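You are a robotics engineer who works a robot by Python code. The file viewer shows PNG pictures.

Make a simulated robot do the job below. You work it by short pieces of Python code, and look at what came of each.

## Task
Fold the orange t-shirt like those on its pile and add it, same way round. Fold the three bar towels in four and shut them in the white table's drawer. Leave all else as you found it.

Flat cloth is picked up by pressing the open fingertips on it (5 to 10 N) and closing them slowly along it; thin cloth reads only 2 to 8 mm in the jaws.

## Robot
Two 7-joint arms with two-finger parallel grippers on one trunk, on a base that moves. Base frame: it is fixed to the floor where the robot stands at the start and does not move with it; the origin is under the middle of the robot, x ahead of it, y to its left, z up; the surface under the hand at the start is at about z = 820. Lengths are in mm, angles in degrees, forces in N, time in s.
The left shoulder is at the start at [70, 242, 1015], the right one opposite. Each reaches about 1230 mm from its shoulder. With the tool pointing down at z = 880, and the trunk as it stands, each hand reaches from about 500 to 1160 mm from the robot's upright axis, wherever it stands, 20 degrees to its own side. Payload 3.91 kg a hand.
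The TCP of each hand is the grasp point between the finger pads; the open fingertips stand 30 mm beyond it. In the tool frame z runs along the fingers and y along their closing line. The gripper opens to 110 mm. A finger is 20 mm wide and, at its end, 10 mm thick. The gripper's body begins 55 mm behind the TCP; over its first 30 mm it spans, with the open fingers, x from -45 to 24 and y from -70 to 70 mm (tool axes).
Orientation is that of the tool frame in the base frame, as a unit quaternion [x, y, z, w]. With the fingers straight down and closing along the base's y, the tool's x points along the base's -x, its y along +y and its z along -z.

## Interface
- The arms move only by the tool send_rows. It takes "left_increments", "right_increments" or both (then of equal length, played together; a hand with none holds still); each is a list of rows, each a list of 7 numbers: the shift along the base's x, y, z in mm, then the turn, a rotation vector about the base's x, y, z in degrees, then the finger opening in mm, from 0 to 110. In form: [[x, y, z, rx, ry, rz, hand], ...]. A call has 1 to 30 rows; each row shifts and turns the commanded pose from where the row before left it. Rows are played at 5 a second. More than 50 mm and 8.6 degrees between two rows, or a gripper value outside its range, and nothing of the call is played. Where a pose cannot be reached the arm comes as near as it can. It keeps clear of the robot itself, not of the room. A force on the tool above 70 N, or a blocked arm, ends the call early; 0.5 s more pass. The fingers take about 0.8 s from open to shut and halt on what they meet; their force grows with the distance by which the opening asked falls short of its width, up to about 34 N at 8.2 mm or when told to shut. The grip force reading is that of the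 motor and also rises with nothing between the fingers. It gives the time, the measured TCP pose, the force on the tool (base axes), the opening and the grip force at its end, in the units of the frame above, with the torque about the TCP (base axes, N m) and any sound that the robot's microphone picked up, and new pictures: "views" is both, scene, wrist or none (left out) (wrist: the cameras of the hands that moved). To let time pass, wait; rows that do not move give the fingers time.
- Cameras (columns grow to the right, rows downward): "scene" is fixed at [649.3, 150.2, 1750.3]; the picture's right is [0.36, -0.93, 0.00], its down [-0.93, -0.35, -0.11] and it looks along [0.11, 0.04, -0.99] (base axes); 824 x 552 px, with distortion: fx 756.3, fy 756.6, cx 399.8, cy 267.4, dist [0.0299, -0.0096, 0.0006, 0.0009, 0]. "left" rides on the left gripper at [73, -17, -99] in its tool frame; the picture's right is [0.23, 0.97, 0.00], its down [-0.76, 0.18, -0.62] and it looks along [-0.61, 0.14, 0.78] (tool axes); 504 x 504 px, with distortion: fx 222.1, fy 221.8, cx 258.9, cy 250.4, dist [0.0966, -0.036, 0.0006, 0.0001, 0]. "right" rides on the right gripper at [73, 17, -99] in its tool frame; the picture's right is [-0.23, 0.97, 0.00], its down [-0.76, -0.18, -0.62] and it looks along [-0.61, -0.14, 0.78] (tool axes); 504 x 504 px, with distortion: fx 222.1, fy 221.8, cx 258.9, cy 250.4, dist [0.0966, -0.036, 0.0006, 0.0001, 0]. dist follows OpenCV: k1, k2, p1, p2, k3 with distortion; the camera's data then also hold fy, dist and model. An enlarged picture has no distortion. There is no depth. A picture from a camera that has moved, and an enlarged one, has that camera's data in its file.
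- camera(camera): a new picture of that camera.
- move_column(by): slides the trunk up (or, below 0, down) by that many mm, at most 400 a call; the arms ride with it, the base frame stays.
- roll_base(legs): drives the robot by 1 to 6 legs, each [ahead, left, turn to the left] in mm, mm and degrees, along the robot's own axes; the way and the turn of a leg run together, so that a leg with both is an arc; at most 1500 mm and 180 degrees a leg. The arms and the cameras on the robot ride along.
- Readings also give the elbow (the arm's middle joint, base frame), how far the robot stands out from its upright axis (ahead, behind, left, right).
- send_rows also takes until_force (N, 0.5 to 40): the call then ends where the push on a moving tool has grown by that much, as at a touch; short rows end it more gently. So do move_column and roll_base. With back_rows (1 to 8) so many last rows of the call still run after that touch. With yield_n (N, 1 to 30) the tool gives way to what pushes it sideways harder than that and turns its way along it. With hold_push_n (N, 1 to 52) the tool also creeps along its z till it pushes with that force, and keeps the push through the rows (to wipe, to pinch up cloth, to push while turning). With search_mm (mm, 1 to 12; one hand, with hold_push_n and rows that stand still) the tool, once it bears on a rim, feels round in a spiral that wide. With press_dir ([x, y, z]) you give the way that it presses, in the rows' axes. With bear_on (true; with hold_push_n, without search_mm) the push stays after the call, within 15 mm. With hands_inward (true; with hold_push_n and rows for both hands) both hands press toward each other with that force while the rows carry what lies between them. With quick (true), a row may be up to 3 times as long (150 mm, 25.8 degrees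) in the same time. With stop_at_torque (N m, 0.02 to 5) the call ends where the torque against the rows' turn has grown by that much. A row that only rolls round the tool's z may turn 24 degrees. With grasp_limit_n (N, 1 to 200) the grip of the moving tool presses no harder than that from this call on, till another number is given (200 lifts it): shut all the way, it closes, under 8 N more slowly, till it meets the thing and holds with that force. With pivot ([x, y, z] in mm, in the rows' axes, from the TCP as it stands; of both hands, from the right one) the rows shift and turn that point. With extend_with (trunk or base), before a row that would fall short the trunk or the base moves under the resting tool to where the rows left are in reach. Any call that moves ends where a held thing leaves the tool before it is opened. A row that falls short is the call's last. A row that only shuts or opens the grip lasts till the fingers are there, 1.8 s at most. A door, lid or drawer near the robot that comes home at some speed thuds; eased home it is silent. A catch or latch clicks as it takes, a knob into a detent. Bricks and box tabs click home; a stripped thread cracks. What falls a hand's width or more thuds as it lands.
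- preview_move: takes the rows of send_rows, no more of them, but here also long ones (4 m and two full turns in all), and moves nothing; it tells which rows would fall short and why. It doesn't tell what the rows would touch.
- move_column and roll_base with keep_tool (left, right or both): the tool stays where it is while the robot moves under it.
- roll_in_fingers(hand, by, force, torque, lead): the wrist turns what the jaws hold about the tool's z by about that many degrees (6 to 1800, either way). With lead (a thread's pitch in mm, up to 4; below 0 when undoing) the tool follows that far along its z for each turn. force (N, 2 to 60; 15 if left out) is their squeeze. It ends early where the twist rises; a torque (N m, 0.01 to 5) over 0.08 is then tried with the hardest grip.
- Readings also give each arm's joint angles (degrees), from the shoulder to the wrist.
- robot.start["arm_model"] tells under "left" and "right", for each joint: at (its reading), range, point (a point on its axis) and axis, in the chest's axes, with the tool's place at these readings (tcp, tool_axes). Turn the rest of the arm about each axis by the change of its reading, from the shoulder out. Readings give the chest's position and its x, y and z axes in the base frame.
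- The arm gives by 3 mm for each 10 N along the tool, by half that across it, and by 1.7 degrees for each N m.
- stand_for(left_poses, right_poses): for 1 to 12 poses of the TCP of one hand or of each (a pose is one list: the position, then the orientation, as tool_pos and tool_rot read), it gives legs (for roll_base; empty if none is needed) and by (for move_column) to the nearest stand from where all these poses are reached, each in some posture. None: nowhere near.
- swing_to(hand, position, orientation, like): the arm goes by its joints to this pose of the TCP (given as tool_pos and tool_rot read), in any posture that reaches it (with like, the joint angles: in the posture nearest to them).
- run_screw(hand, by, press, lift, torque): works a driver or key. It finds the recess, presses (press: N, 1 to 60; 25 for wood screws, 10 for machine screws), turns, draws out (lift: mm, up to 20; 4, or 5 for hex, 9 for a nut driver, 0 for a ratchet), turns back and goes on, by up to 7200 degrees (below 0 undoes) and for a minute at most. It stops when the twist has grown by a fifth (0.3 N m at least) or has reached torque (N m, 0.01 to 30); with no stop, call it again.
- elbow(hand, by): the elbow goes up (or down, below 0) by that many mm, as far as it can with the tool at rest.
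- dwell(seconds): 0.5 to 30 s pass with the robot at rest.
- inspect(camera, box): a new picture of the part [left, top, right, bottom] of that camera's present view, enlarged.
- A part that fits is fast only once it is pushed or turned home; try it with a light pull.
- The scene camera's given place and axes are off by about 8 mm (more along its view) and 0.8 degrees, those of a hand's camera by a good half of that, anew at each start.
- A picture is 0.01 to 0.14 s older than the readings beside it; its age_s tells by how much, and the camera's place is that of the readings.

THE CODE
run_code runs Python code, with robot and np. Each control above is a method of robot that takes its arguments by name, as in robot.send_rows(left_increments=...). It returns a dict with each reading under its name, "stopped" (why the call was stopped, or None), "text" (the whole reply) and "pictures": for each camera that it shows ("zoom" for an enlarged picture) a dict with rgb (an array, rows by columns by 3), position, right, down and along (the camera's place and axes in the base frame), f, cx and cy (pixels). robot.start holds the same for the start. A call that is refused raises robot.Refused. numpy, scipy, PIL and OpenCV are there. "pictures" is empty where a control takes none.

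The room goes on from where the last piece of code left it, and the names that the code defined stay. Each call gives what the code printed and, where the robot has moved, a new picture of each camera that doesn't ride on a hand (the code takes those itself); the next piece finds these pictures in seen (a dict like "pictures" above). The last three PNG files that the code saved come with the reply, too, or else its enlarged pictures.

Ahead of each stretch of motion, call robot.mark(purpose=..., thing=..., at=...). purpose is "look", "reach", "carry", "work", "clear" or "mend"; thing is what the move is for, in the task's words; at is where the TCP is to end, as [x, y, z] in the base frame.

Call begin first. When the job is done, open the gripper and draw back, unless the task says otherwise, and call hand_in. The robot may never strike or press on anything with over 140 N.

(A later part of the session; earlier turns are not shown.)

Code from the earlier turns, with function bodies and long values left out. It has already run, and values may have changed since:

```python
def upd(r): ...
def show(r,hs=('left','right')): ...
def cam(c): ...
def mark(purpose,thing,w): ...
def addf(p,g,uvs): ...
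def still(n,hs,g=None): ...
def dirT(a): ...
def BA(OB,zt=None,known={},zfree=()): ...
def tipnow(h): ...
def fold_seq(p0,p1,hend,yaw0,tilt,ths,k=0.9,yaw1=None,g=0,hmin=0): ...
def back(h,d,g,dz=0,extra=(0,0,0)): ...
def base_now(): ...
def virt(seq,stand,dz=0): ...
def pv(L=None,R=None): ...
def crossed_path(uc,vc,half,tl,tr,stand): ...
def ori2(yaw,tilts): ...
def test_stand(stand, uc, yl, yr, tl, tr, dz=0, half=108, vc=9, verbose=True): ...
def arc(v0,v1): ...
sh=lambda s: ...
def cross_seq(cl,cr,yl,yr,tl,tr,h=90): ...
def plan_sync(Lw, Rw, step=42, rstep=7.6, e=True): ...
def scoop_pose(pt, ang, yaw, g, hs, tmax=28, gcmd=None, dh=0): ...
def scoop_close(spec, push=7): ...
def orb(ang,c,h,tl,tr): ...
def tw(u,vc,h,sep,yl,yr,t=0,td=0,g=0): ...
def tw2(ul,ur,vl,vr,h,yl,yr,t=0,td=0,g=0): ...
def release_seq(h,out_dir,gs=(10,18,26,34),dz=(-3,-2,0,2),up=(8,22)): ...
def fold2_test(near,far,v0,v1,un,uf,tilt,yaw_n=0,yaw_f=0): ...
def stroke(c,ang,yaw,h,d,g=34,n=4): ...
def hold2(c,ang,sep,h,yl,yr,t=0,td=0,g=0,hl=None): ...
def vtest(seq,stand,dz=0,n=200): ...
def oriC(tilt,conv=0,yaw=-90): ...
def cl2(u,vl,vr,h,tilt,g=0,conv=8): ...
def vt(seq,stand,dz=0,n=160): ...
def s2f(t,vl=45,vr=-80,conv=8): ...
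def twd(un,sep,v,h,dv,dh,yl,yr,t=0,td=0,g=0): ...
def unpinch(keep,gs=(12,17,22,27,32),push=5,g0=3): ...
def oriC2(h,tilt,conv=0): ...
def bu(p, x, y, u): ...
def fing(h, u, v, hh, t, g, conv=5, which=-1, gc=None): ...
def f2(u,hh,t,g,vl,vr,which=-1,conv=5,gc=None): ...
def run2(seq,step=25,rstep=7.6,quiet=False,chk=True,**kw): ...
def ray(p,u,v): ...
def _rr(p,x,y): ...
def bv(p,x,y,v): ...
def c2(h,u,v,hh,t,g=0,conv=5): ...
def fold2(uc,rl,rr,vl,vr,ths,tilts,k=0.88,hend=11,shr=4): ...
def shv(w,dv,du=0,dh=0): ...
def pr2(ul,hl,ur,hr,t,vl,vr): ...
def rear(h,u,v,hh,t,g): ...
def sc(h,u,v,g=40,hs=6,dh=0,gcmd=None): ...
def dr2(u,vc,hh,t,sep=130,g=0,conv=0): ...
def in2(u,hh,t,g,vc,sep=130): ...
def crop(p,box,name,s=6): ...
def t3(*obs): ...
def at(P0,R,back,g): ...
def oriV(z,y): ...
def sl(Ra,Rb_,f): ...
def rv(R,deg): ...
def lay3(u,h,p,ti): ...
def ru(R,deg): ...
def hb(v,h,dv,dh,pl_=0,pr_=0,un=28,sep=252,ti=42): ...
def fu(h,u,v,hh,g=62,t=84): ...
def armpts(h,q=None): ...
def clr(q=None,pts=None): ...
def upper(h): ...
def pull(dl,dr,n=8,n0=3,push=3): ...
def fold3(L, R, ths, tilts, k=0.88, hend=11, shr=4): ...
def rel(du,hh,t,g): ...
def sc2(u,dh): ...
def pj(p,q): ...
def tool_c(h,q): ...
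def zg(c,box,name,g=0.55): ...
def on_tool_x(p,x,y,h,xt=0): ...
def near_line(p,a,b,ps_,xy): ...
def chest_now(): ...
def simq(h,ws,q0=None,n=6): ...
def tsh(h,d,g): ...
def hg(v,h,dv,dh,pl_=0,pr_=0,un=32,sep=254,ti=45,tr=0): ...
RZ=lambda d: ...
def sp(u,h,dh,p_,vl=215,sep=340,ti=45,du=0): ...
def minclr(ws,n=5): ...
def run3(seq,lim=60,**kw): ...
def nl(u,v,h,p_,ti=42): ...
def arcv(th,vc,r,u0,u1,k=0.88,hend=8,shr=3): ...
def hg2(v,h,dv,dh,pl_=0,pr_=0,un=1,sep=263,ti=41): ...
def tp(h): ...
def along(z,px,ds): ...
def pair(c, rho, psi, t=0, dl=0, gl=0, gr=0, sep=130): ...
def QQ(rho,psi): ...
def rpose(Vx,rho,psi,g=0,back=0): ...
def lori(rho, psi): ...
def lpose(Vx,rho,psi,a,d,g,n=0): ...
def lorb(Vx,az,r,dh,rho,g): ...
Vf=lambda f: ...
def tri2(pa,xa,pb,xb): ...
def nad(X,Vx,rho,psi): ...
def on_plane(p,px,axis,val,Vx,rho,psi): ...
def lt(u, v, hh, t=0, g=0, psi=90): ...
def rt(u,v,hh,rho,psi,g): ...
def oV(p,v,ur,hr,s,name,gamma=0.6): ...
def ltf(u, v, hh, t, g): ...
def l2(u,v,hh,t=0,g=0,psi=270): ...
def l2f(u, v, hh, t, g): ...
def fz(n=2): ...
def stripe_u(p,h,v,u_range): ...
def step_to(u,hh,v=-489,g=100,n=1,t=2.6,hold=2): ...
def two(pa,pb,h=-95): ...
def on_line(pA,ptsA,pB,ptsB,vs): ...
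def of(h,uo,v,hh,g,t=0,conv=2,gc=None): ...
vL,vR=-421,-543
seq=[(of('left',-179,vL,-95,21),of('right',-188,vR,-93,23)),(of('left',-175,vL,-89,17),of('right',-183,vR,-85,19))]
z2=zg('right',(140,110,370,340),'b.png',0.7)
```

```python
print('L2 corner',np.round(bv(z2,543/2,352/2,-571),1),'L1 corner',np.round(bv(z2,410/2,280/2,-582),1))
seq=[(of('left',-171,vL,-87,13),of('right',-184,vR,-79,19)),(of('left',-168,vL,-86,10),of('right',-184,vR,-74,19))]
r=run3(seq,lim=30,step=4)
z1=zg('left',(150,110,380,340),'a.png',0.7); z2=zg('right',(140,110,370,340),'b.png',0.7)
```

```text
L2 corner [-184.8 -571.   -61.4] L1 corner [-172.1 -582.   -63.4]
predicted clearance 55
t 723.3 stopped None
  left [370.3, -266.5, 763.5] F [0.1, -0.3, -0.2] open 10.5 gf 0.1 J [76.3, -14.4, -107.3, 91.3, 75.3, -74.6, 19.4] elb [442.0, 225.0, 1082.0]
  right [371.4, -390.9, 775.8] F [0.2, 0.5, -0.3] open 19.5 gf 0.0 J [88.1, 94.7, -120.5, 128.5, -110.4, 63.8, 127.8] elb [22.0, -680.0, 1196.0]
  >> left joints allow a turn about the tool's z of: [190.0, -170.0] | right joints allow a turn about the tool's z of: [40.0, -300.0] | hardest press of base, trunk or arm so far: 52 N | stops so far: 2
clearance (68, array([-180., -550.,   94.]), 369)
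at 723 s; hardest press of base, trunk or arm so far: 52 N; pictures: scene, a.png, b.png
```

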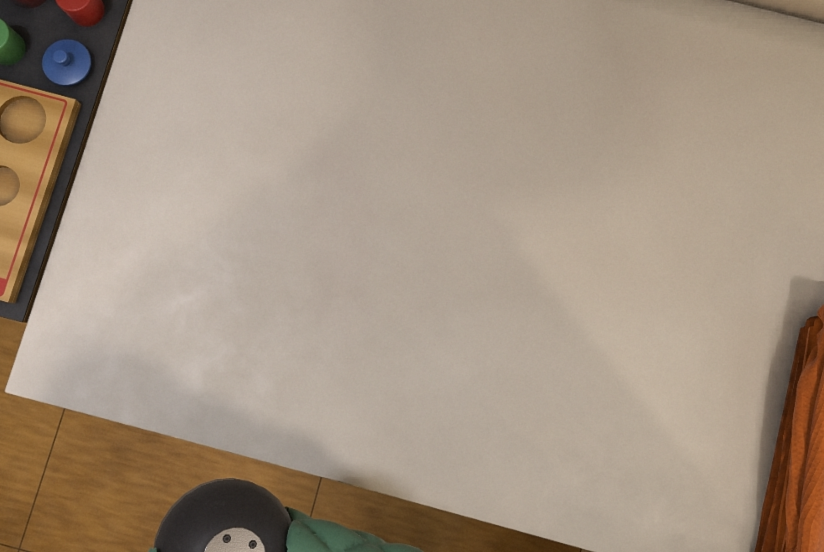

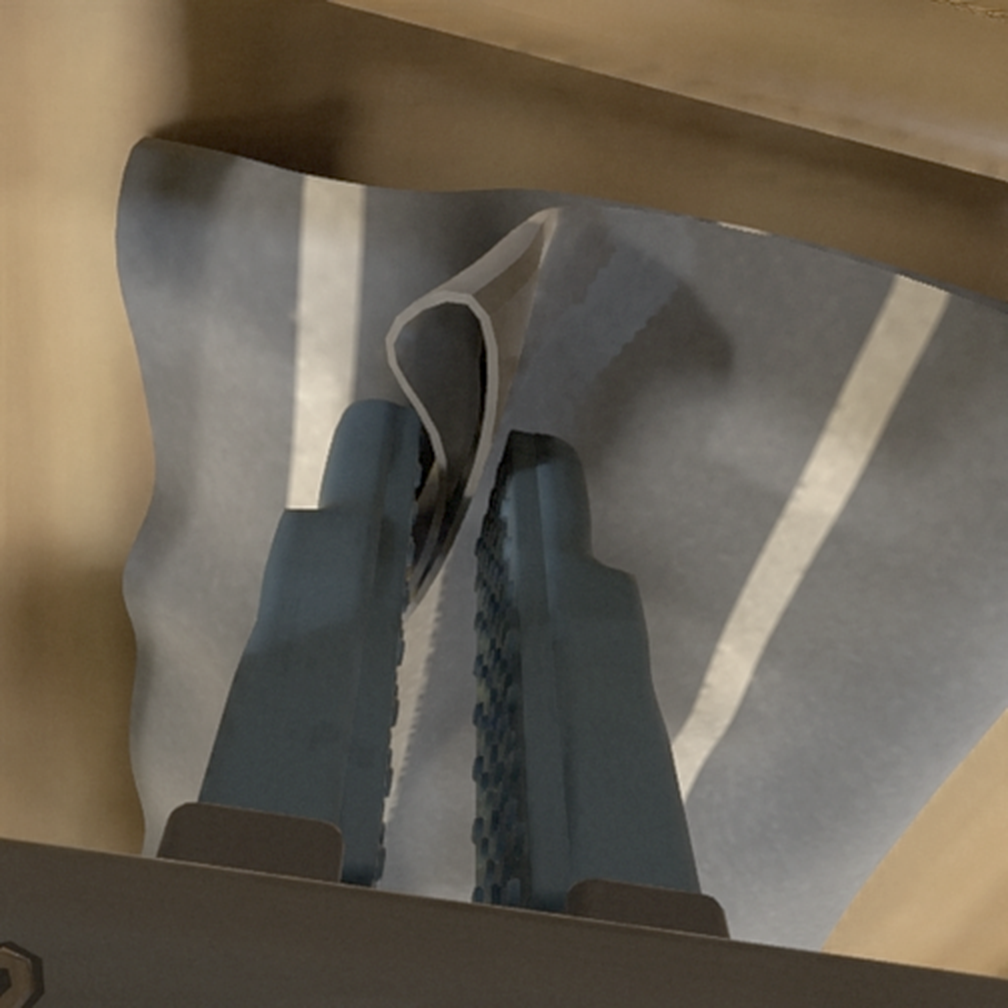

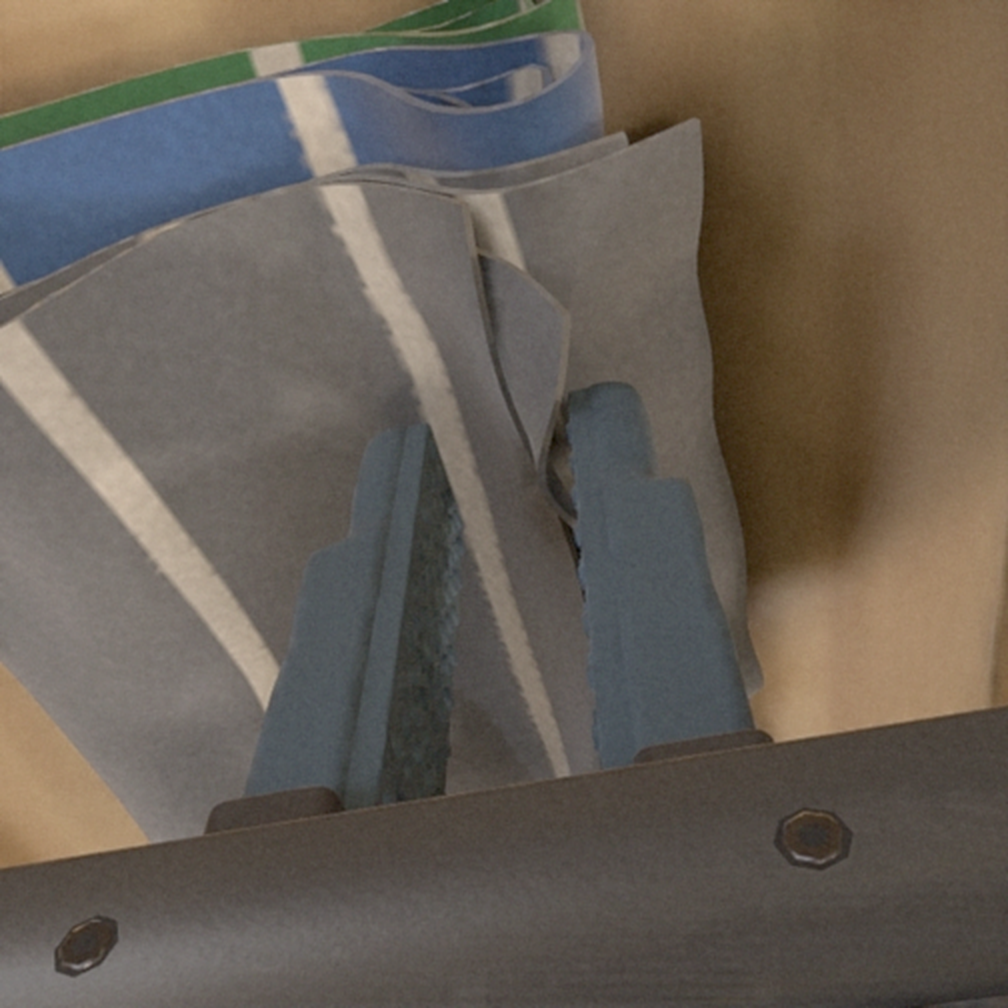

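```python
seq=[(of('left',-167,vL,-86,10),of('right',-177,vR,-76,16)),(of('left',-165,vL,-87,8),of('right',-170,vR,-82,11)),(of('left',-163,vL,-87,5,gc=7),of('right',-165,vR,-86,7)),(of('left',-161,vL,-87,3,gc=0),of('right',-161,vR,-86,3,gc=0))]
r=run3(seq,lim=30,step=4)
r=upd(robot.send_rows(**still(2,['left','right']))); show(r)
z1=zg('left',(150,110,380,340),'a.png',0.7); z2=zg('right',(140,110,370,340),'b.png',0.7)
```

```text
predicted clearance 53
t 725.7 stopped None
  left [373.7, -265.5, 763.2] F [-0.2, -0.4, -0.1] open 2.7 gf 34.2 J [76.4, -14.4, -107.3, 91.2, 74.9, -74.7, 19.7] elb [442.0, 226.0, 1082.0]
  right [386.1, -389.5, 763.9] F [0.4, 0.8, 0.0] open 2.0 gf 34.3 J [87.3, 92.5, -120.7, 126.4, -109.8, 62.1, 128.3] elb [42.0, -678.0, 1195.0]
  >> left joints allow a turn about the tool's z of: [190.0, -170.0] | right joints allow a turn about the tool's z of: [40.0, -300.0] | hardest press of base, trunk or arm so far: 52 N | stops so far: 2
clearance (55, array([-165., -551.,   81.]), 368)
t 726.2 stopped None
  left [373.6, -265.5, 763.2] F [-0.2, -0.2, 0.0] open 2.7 gf 33.6 J [76.4, -14.4, -107.3, 91.2, 74.9, -74.7, 19.7] elb [442.0, 226.0, 1083.0]
  right [385.9, -389.5, 763.9] F [0.2, 0.6, 0.0] open 2.0 gf 33.9 J [87.3, 92.5, -120.7, 126.4, -109.8, 62.1, 128.3] elb [42.0, -678.0, 1195.0]
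  >> left joints allow a turn about the tool's z of: [190.0, -170.0] | right joints allow a turn about the tool's z of: [40.0, -300.0] | hardest press of base, trunk or arm so far: 52 N | stops so far: 2
at 726 s; hardest press of base, trunk or arm so far: 52 N; pictures: scene, a.png, b.png
```

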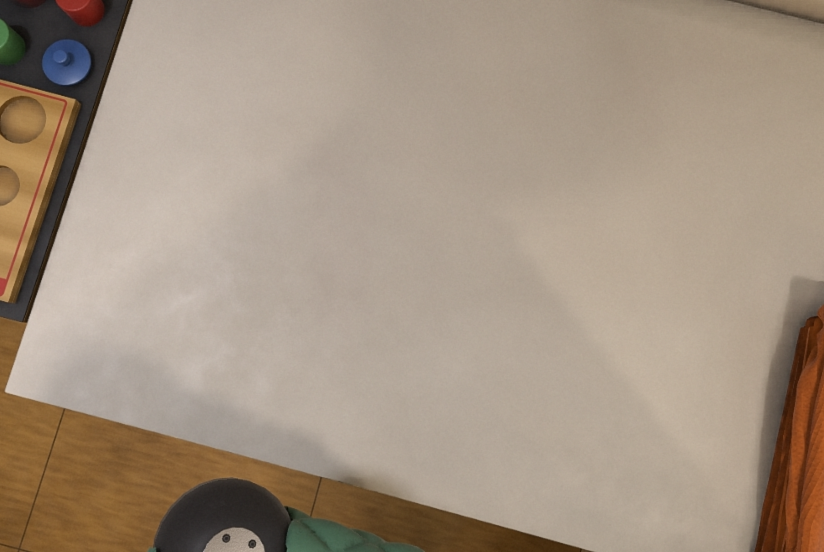

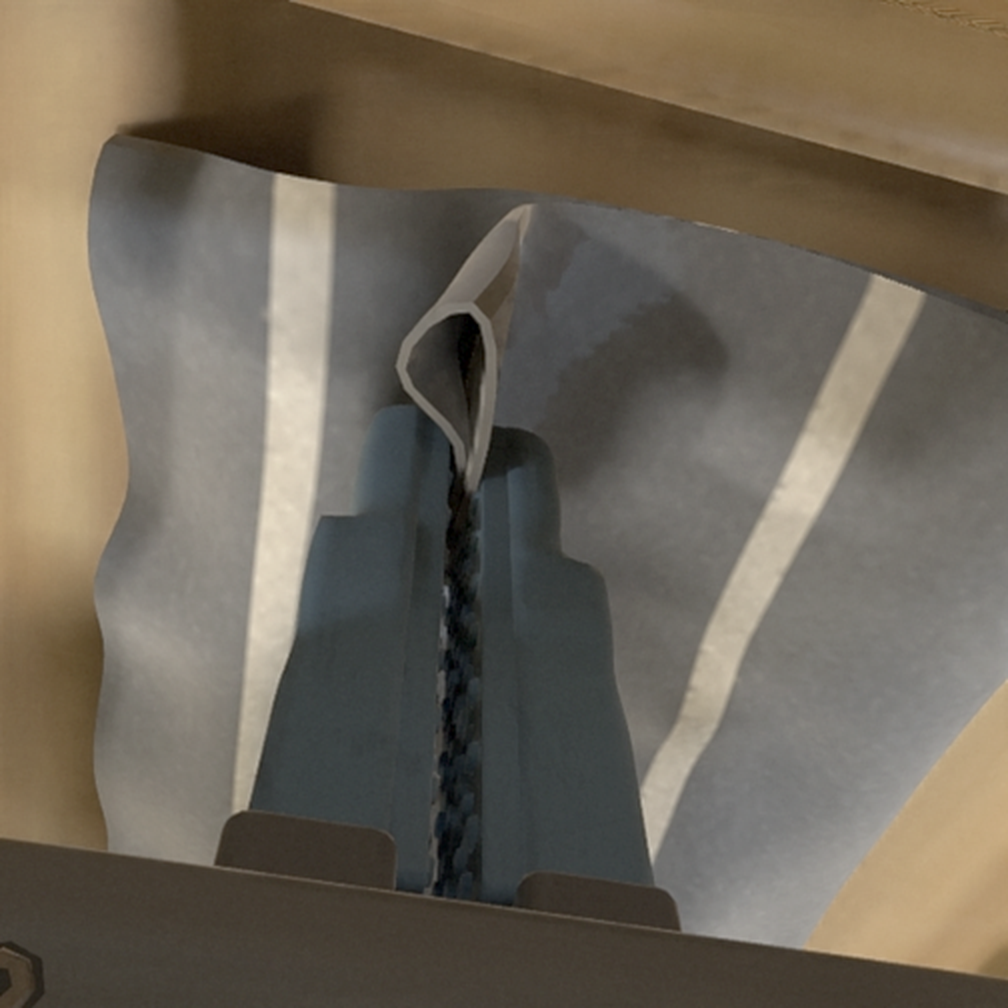

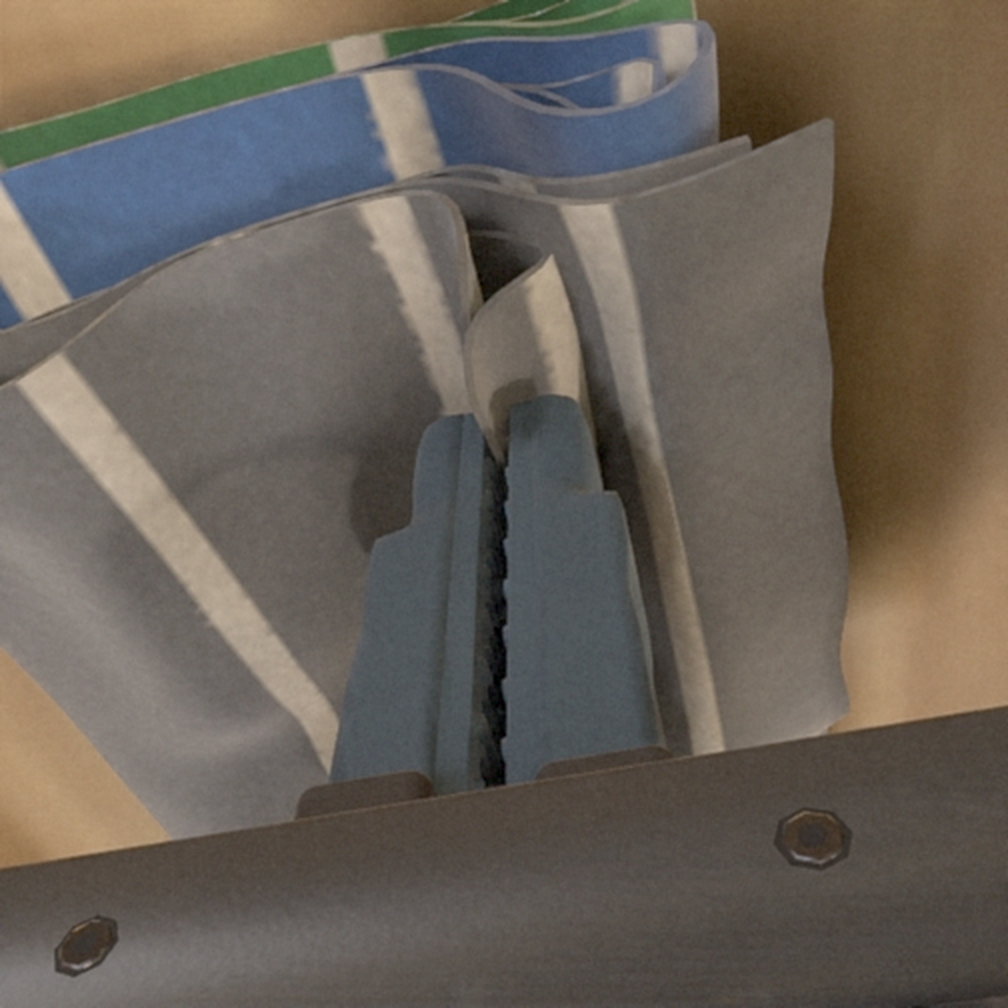

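```python
def hp(ul,hl,ur,hr,t,g=0): return (c2('left',ul,vL,hl,t,g,2),c2('right',ur,vR,hr,t,g,2))
seq=[hp(-150,-55,-149,-55,6),hp(-136,-12,-133,-13,12),hp(-140,4,-135,1,14)]
mark('mend','grey bar towel',hp(-187,-80,-180,-74,6)[0])
r=run3(seq,lim=30,step=14)
pl=cam('left'); pr=cam('right')
z1=zg('left',(110,70,410,370),'a.png',0.7); z2=zg('right',(100,70,400,370),'b.png',0.7); two(pl,pr,-84)
```

```text
predicted clearance 59
t 728.4 stopped None
  left [385.9, -264.7, 853.4] F [0.1, -0.5, -0.3] open 2.7 gf 33.9 J [85.5, -15.8, -105.5, 97.6, 69.4, -80.6, 27.1] elb [453.0, 214.0, 1164.0]
  right [403.6, -388.0, 850.2] F [0.3, 0.7, -0.2] open 2.0 gf 33.9 J [92.8, 100.2, -116.4, 133.2, -114.9, 61.0, 128.5] elb [-27.0, -682.0, 1195.0]
  >> left joints allow a turn about the tool's z of: [200.0, -170.0] | right joints allow a turn about the tool's z of: [40.0, -300.0] | hardest press of base, trunk or arm so far: 52 N | stops so far: 2
clearance (138, array([-180., -551.,  164.]), 368)
at 729 s; hardest press of base, trunk or arm so far: 52 N; pictures: scene, a.png, b.png, c.png
```

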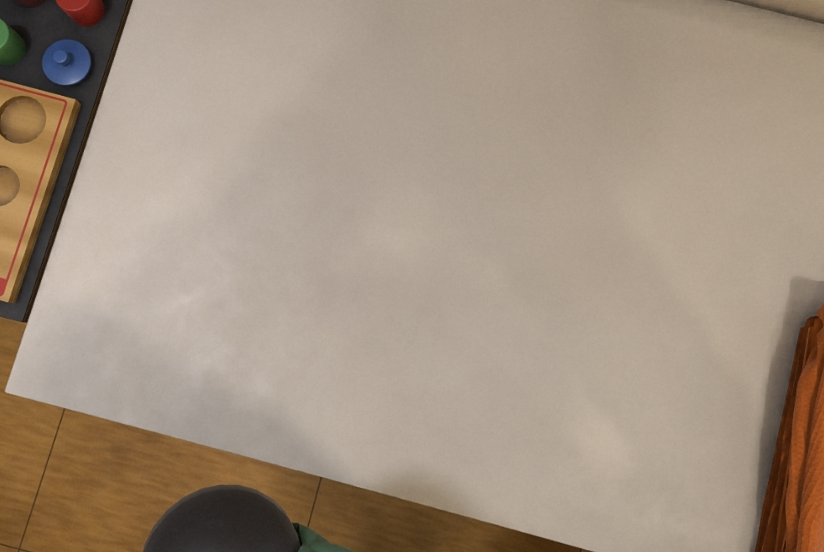

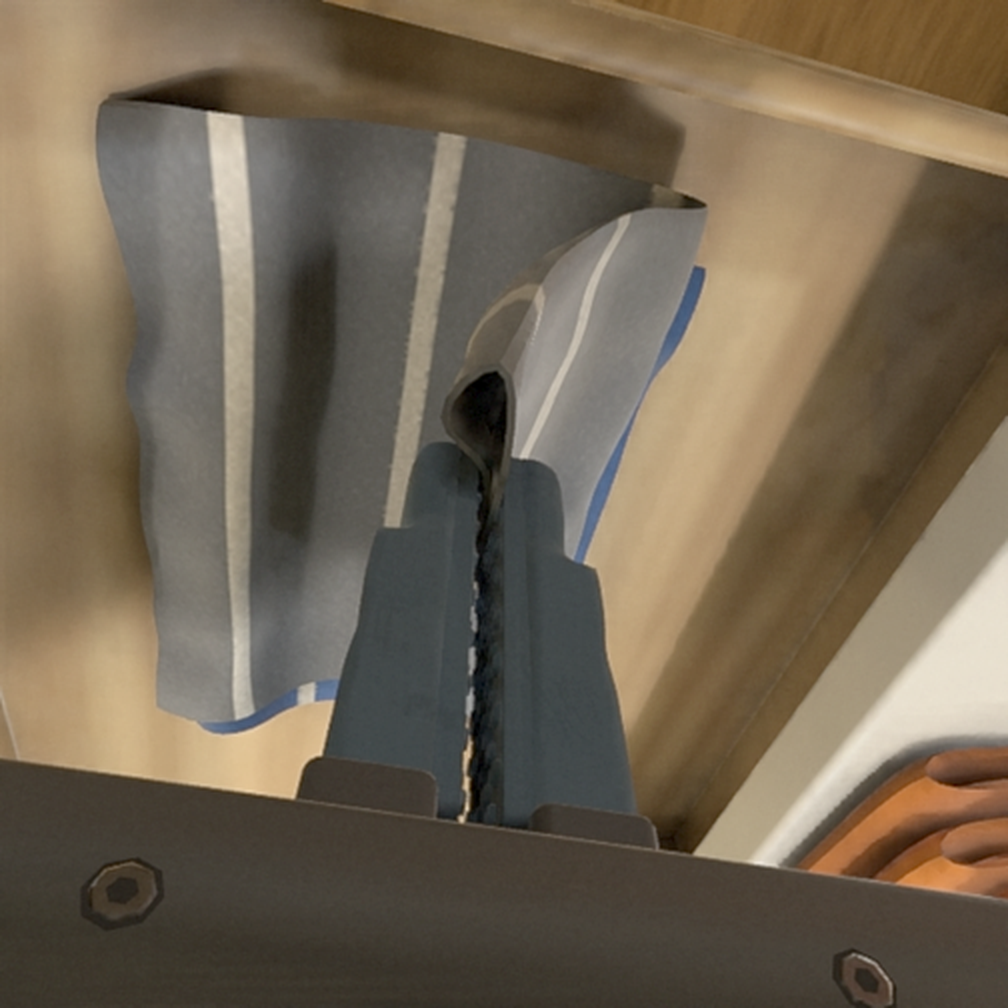

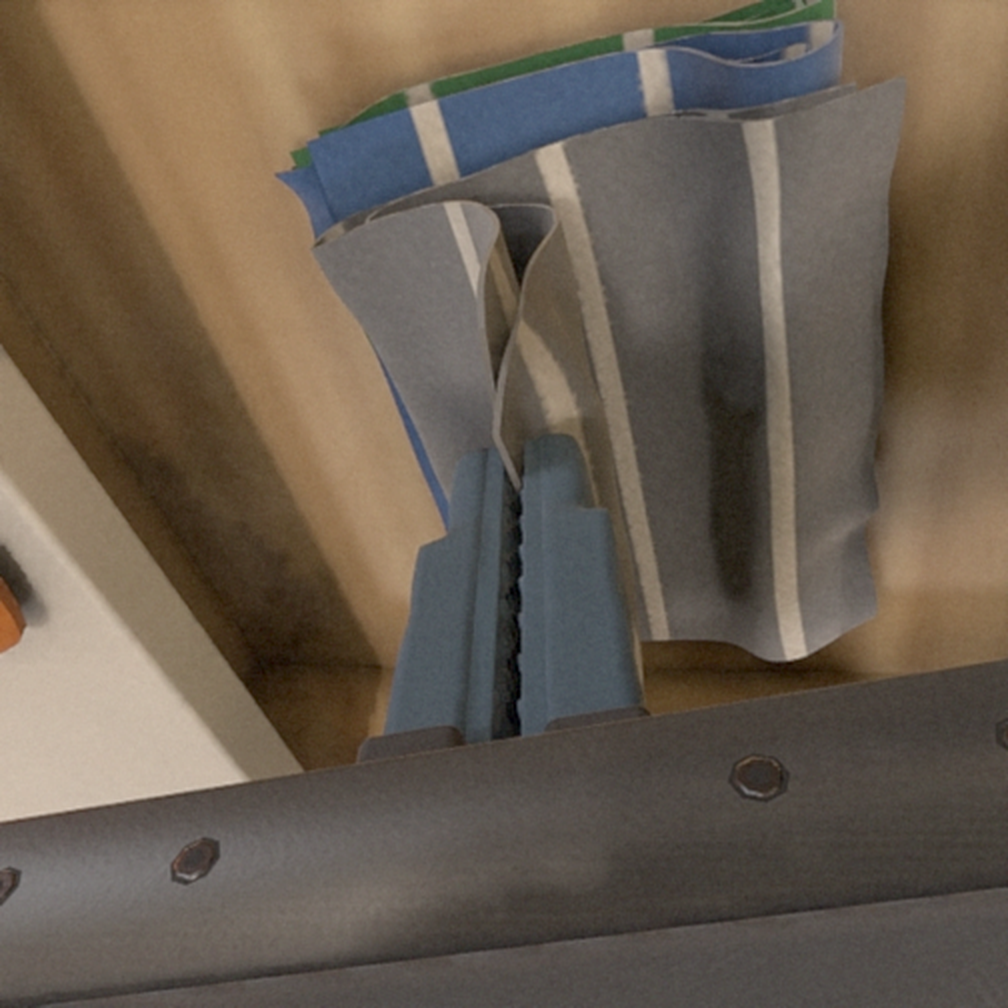

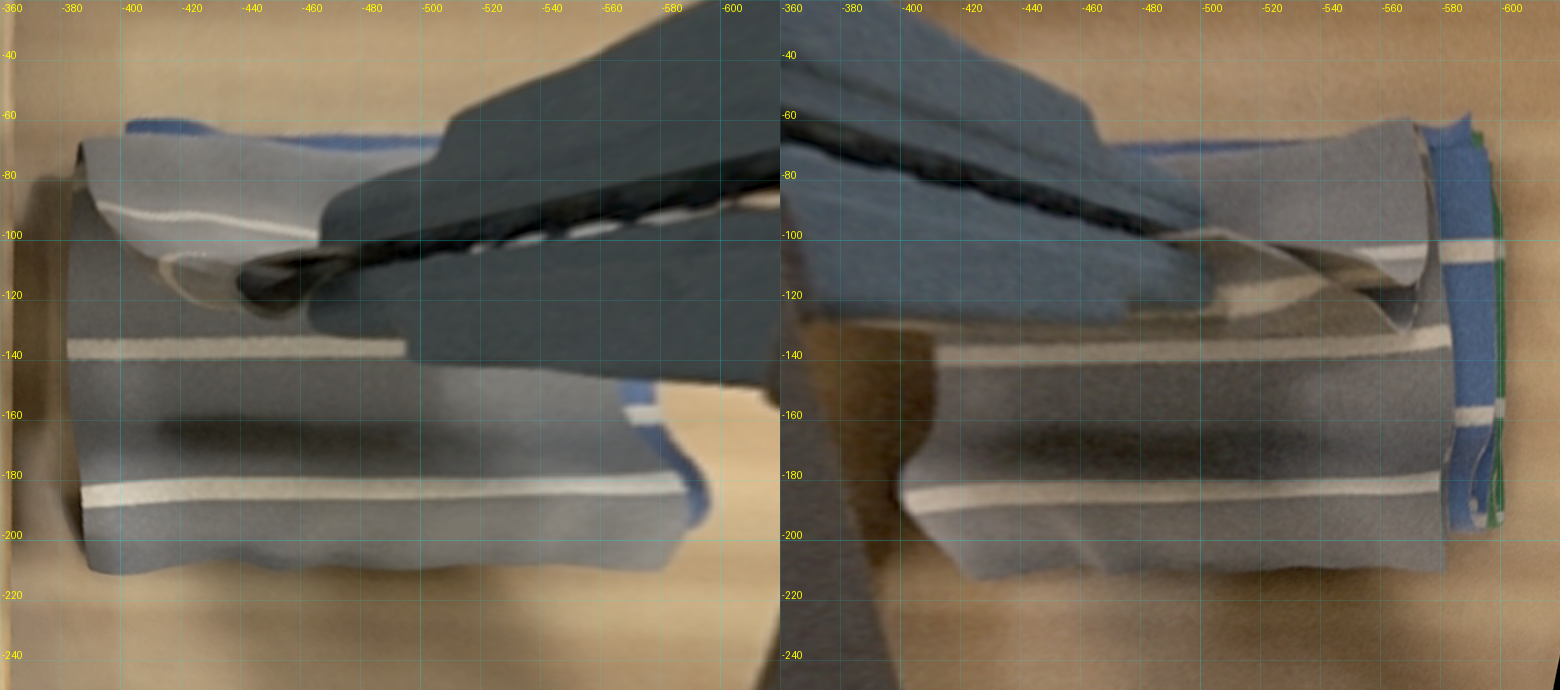

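```python
za=zg('right',(180,110,280,210),'a.png',0.6); zb=zg('left',(255,100,335,180),'b.png',0.6)
print('apex R',[np.round(bv(z2,315/2,246/2,v),1) for v in(-574,-578,-582)],'apex L',[np.round(bv(z1,706/2,207/2,v),1) for v in(-384,-387,-390)])
```

```text
apex R [array([ -68.3, -574. ,  -71.1]), array([ -77.5, -578. ,  -55.7]), array([ -86.7, -582. ,  -40.3])] apex L [array([ -75.3, -384. ,  -68.4]), array([ -66.9, -387. ,  -83.4]), array([ -58.5, -390. ,  -98.4])]
at 729 s; hardest press of base, trunk or arm so far: 52 N; pictures: a.png, b.png
```

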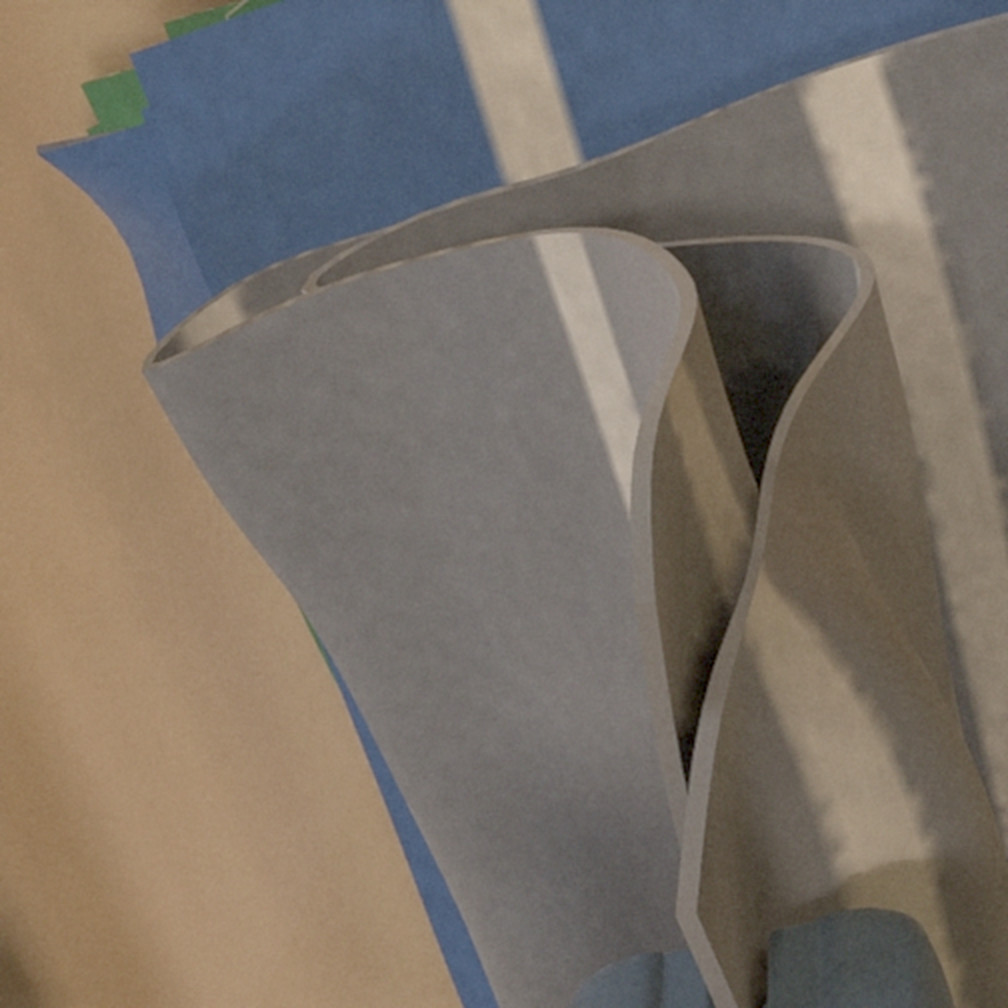

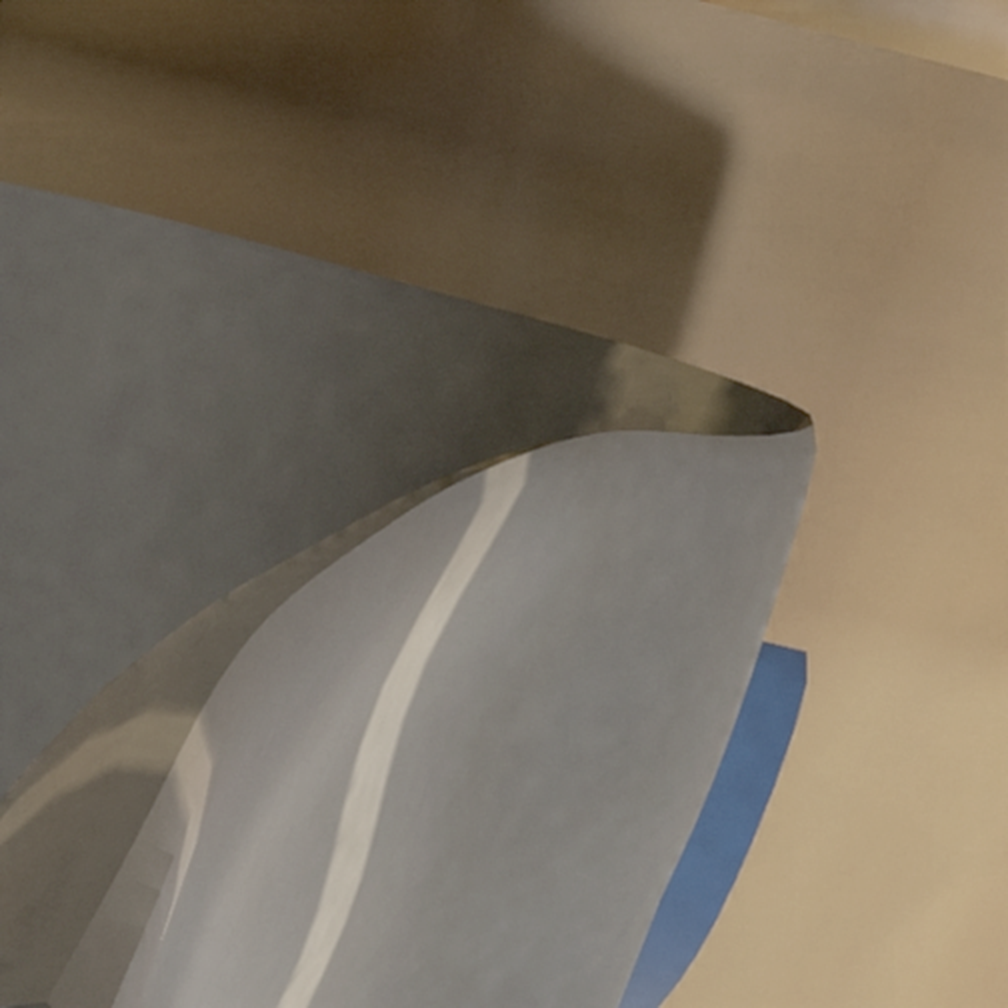

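```python
seq=[hp(-158,-6,-154,-7,16),hp(-174,-22,-170,-21,16),hp(-189,-49,-185,-46,13),hp(-192,-78,-188,-73,9)]
r=run3(seq,lim=30,step=13)
pl=cam('left'); pr=cam('right')
z1=zg('left',(130,60,430,360),'a.png',0.7); z2=zg('right',(80,60,380,360),'b.png',0.7); two(pl,pr,-84)
```

```text
predicted clearance 64
t 731.0 stopped None
  left [335.7, -270.2, 771.1] F [-0.1, -0.5, 0.0] open 2.7 gf 34.0 J [78.9, -17.4, -110.3, 96.4, 67.1, -77.0, 29.6] elb [440.0, 199.0, 1104.0]
  right [352.2, -392.4, 776.9] F [0.7, 0.6, 0.1] open 2.0 gf 34.2 J [86.5, 99.8, -121.4, 132.7, -120.9, 56.3, 131.2] elb [-27.0, -682.0, 1198.0]
  >> left joints allow a turn about the tool's z of: [120.0, -170.0] | right joints allow a turn about the tool's z of: [40.0, -300.0] | hardest press of base, trunk or arm so far: 52 N | stops so far: 2
clearance (66, array([-222., -549.,   92.]), 371)
at 731 s; hardest press of base, trunk or arm so far: 52 N; pictures: scene, a.png, b.png, c.png
```

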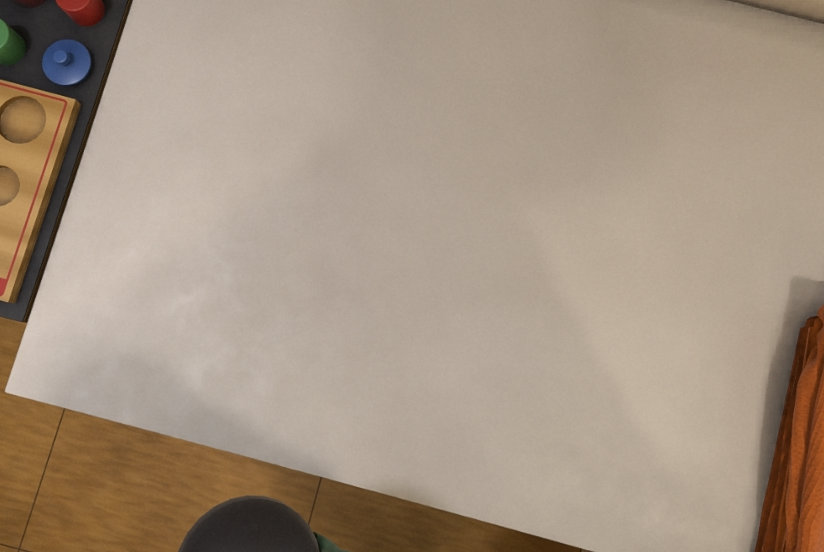

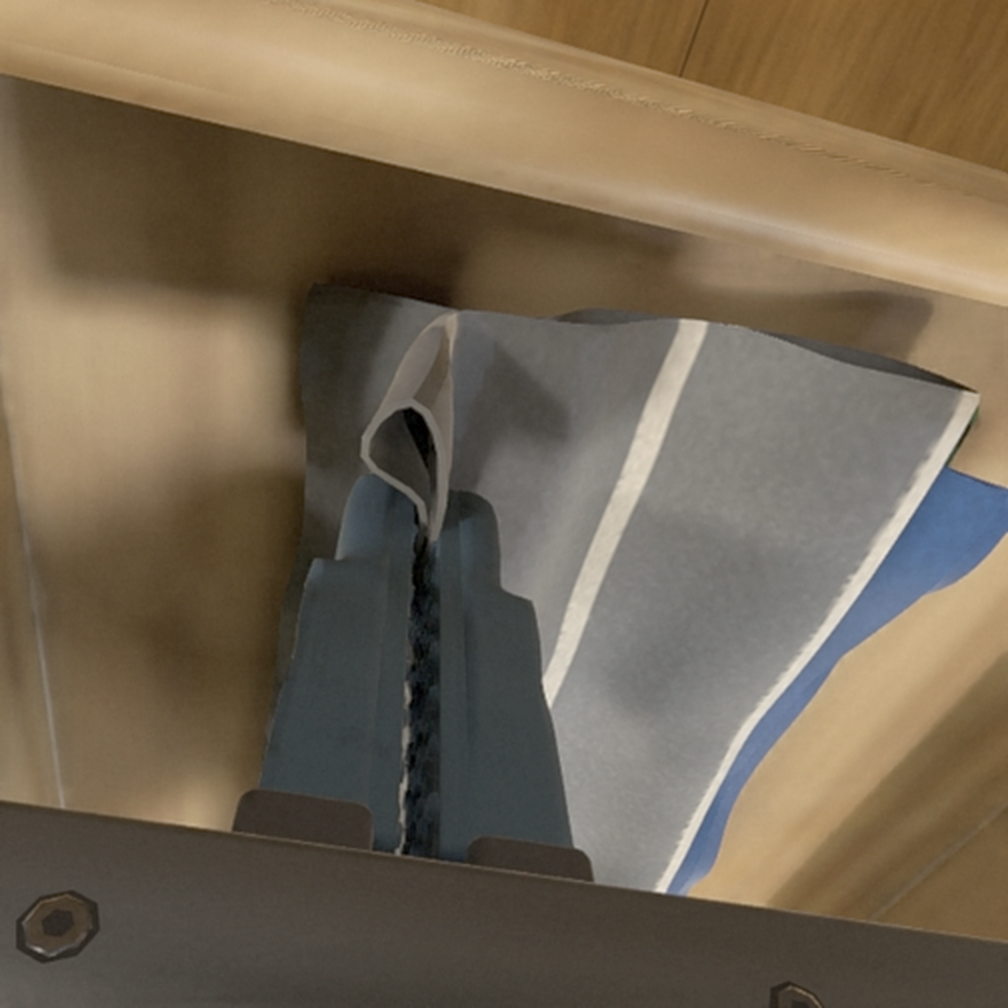

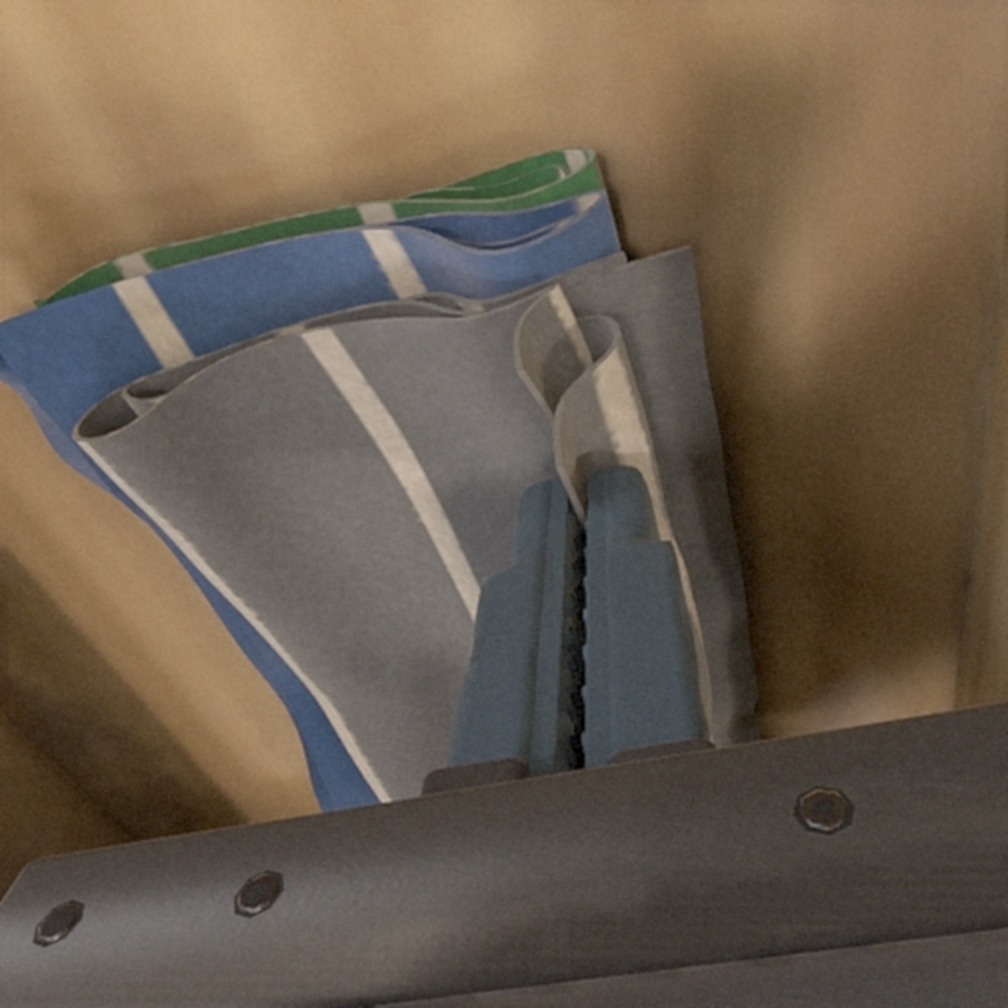

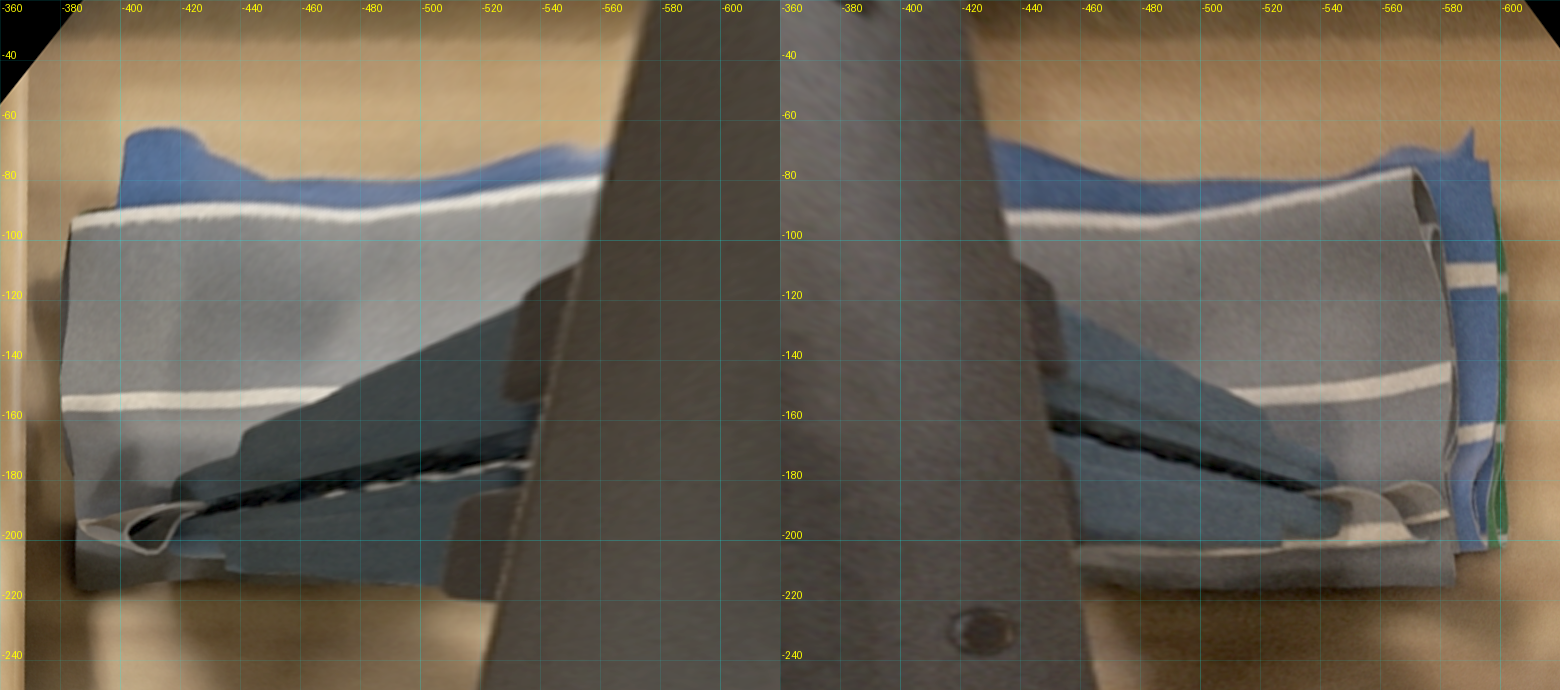

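```python
def inf(du,dh,t,g): return (fing('left',-190.5+du,vL,-78+dh,t,g,2,1),fing('right',-187+du,vR,-73+dh,t,g,2,1))
seq=[inf(0,0,6,14),inf(0,0,3,27),inf(0,1,0,38),inf(-4,8,0,38),inf(-2,30,0,38),inf(45,80,0,38)]
mark('clear','grey bar towel',seq[-1][0])
r=run3(seq[:4],lim=30,step=6,quiet=True); r=run3(seq[4:],lim=30,step=24)
pl=cam('left'); pr=cam('right')
z1=zg('left',(100,40,400,340),'a.png',0.7); z2=zg('right',(110,40,410,340),'b.png',0.7); two(pl,pr,-84)
```

```text
predicted clearance 64
clearance (76, array([-215., -551.,  102.]), 373)
predicted clearance 78
t 734.6 stopped None
  left [368.6, -266.7, 851.7] F [-0.2, -0.2, -0.2] open 37.4 gf 0.1 J [81.5, -13.9, -101.8, 95.5, 79.6, -79.3, 21.1] elb [453.0, 230.0, 1130.0]
  right [384.6, -389.3, 857.0] F [0.3, 0.5, -0.3] open 38.2 gf 0.2 J [92.0, 97.6, -113.2, 131.4, -103.3, 73.2, 125.6] elb [-2.0, -682.0, 1198.0]
  >> left joints allow a turn about the tool's z of: [190.0, -170.0] | right joints allow a turn about the tool's z of: [40.0, -290.0] | hardest press of base, trunk or arm so far: 52 N | stops so far: 2
clearance (149, array([-167., -550.,  175.]), 371)
at 735 s; hardest press of base, trunk or arm so far: 52 N; pictures: scene, a.png, b.png, c.png
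```

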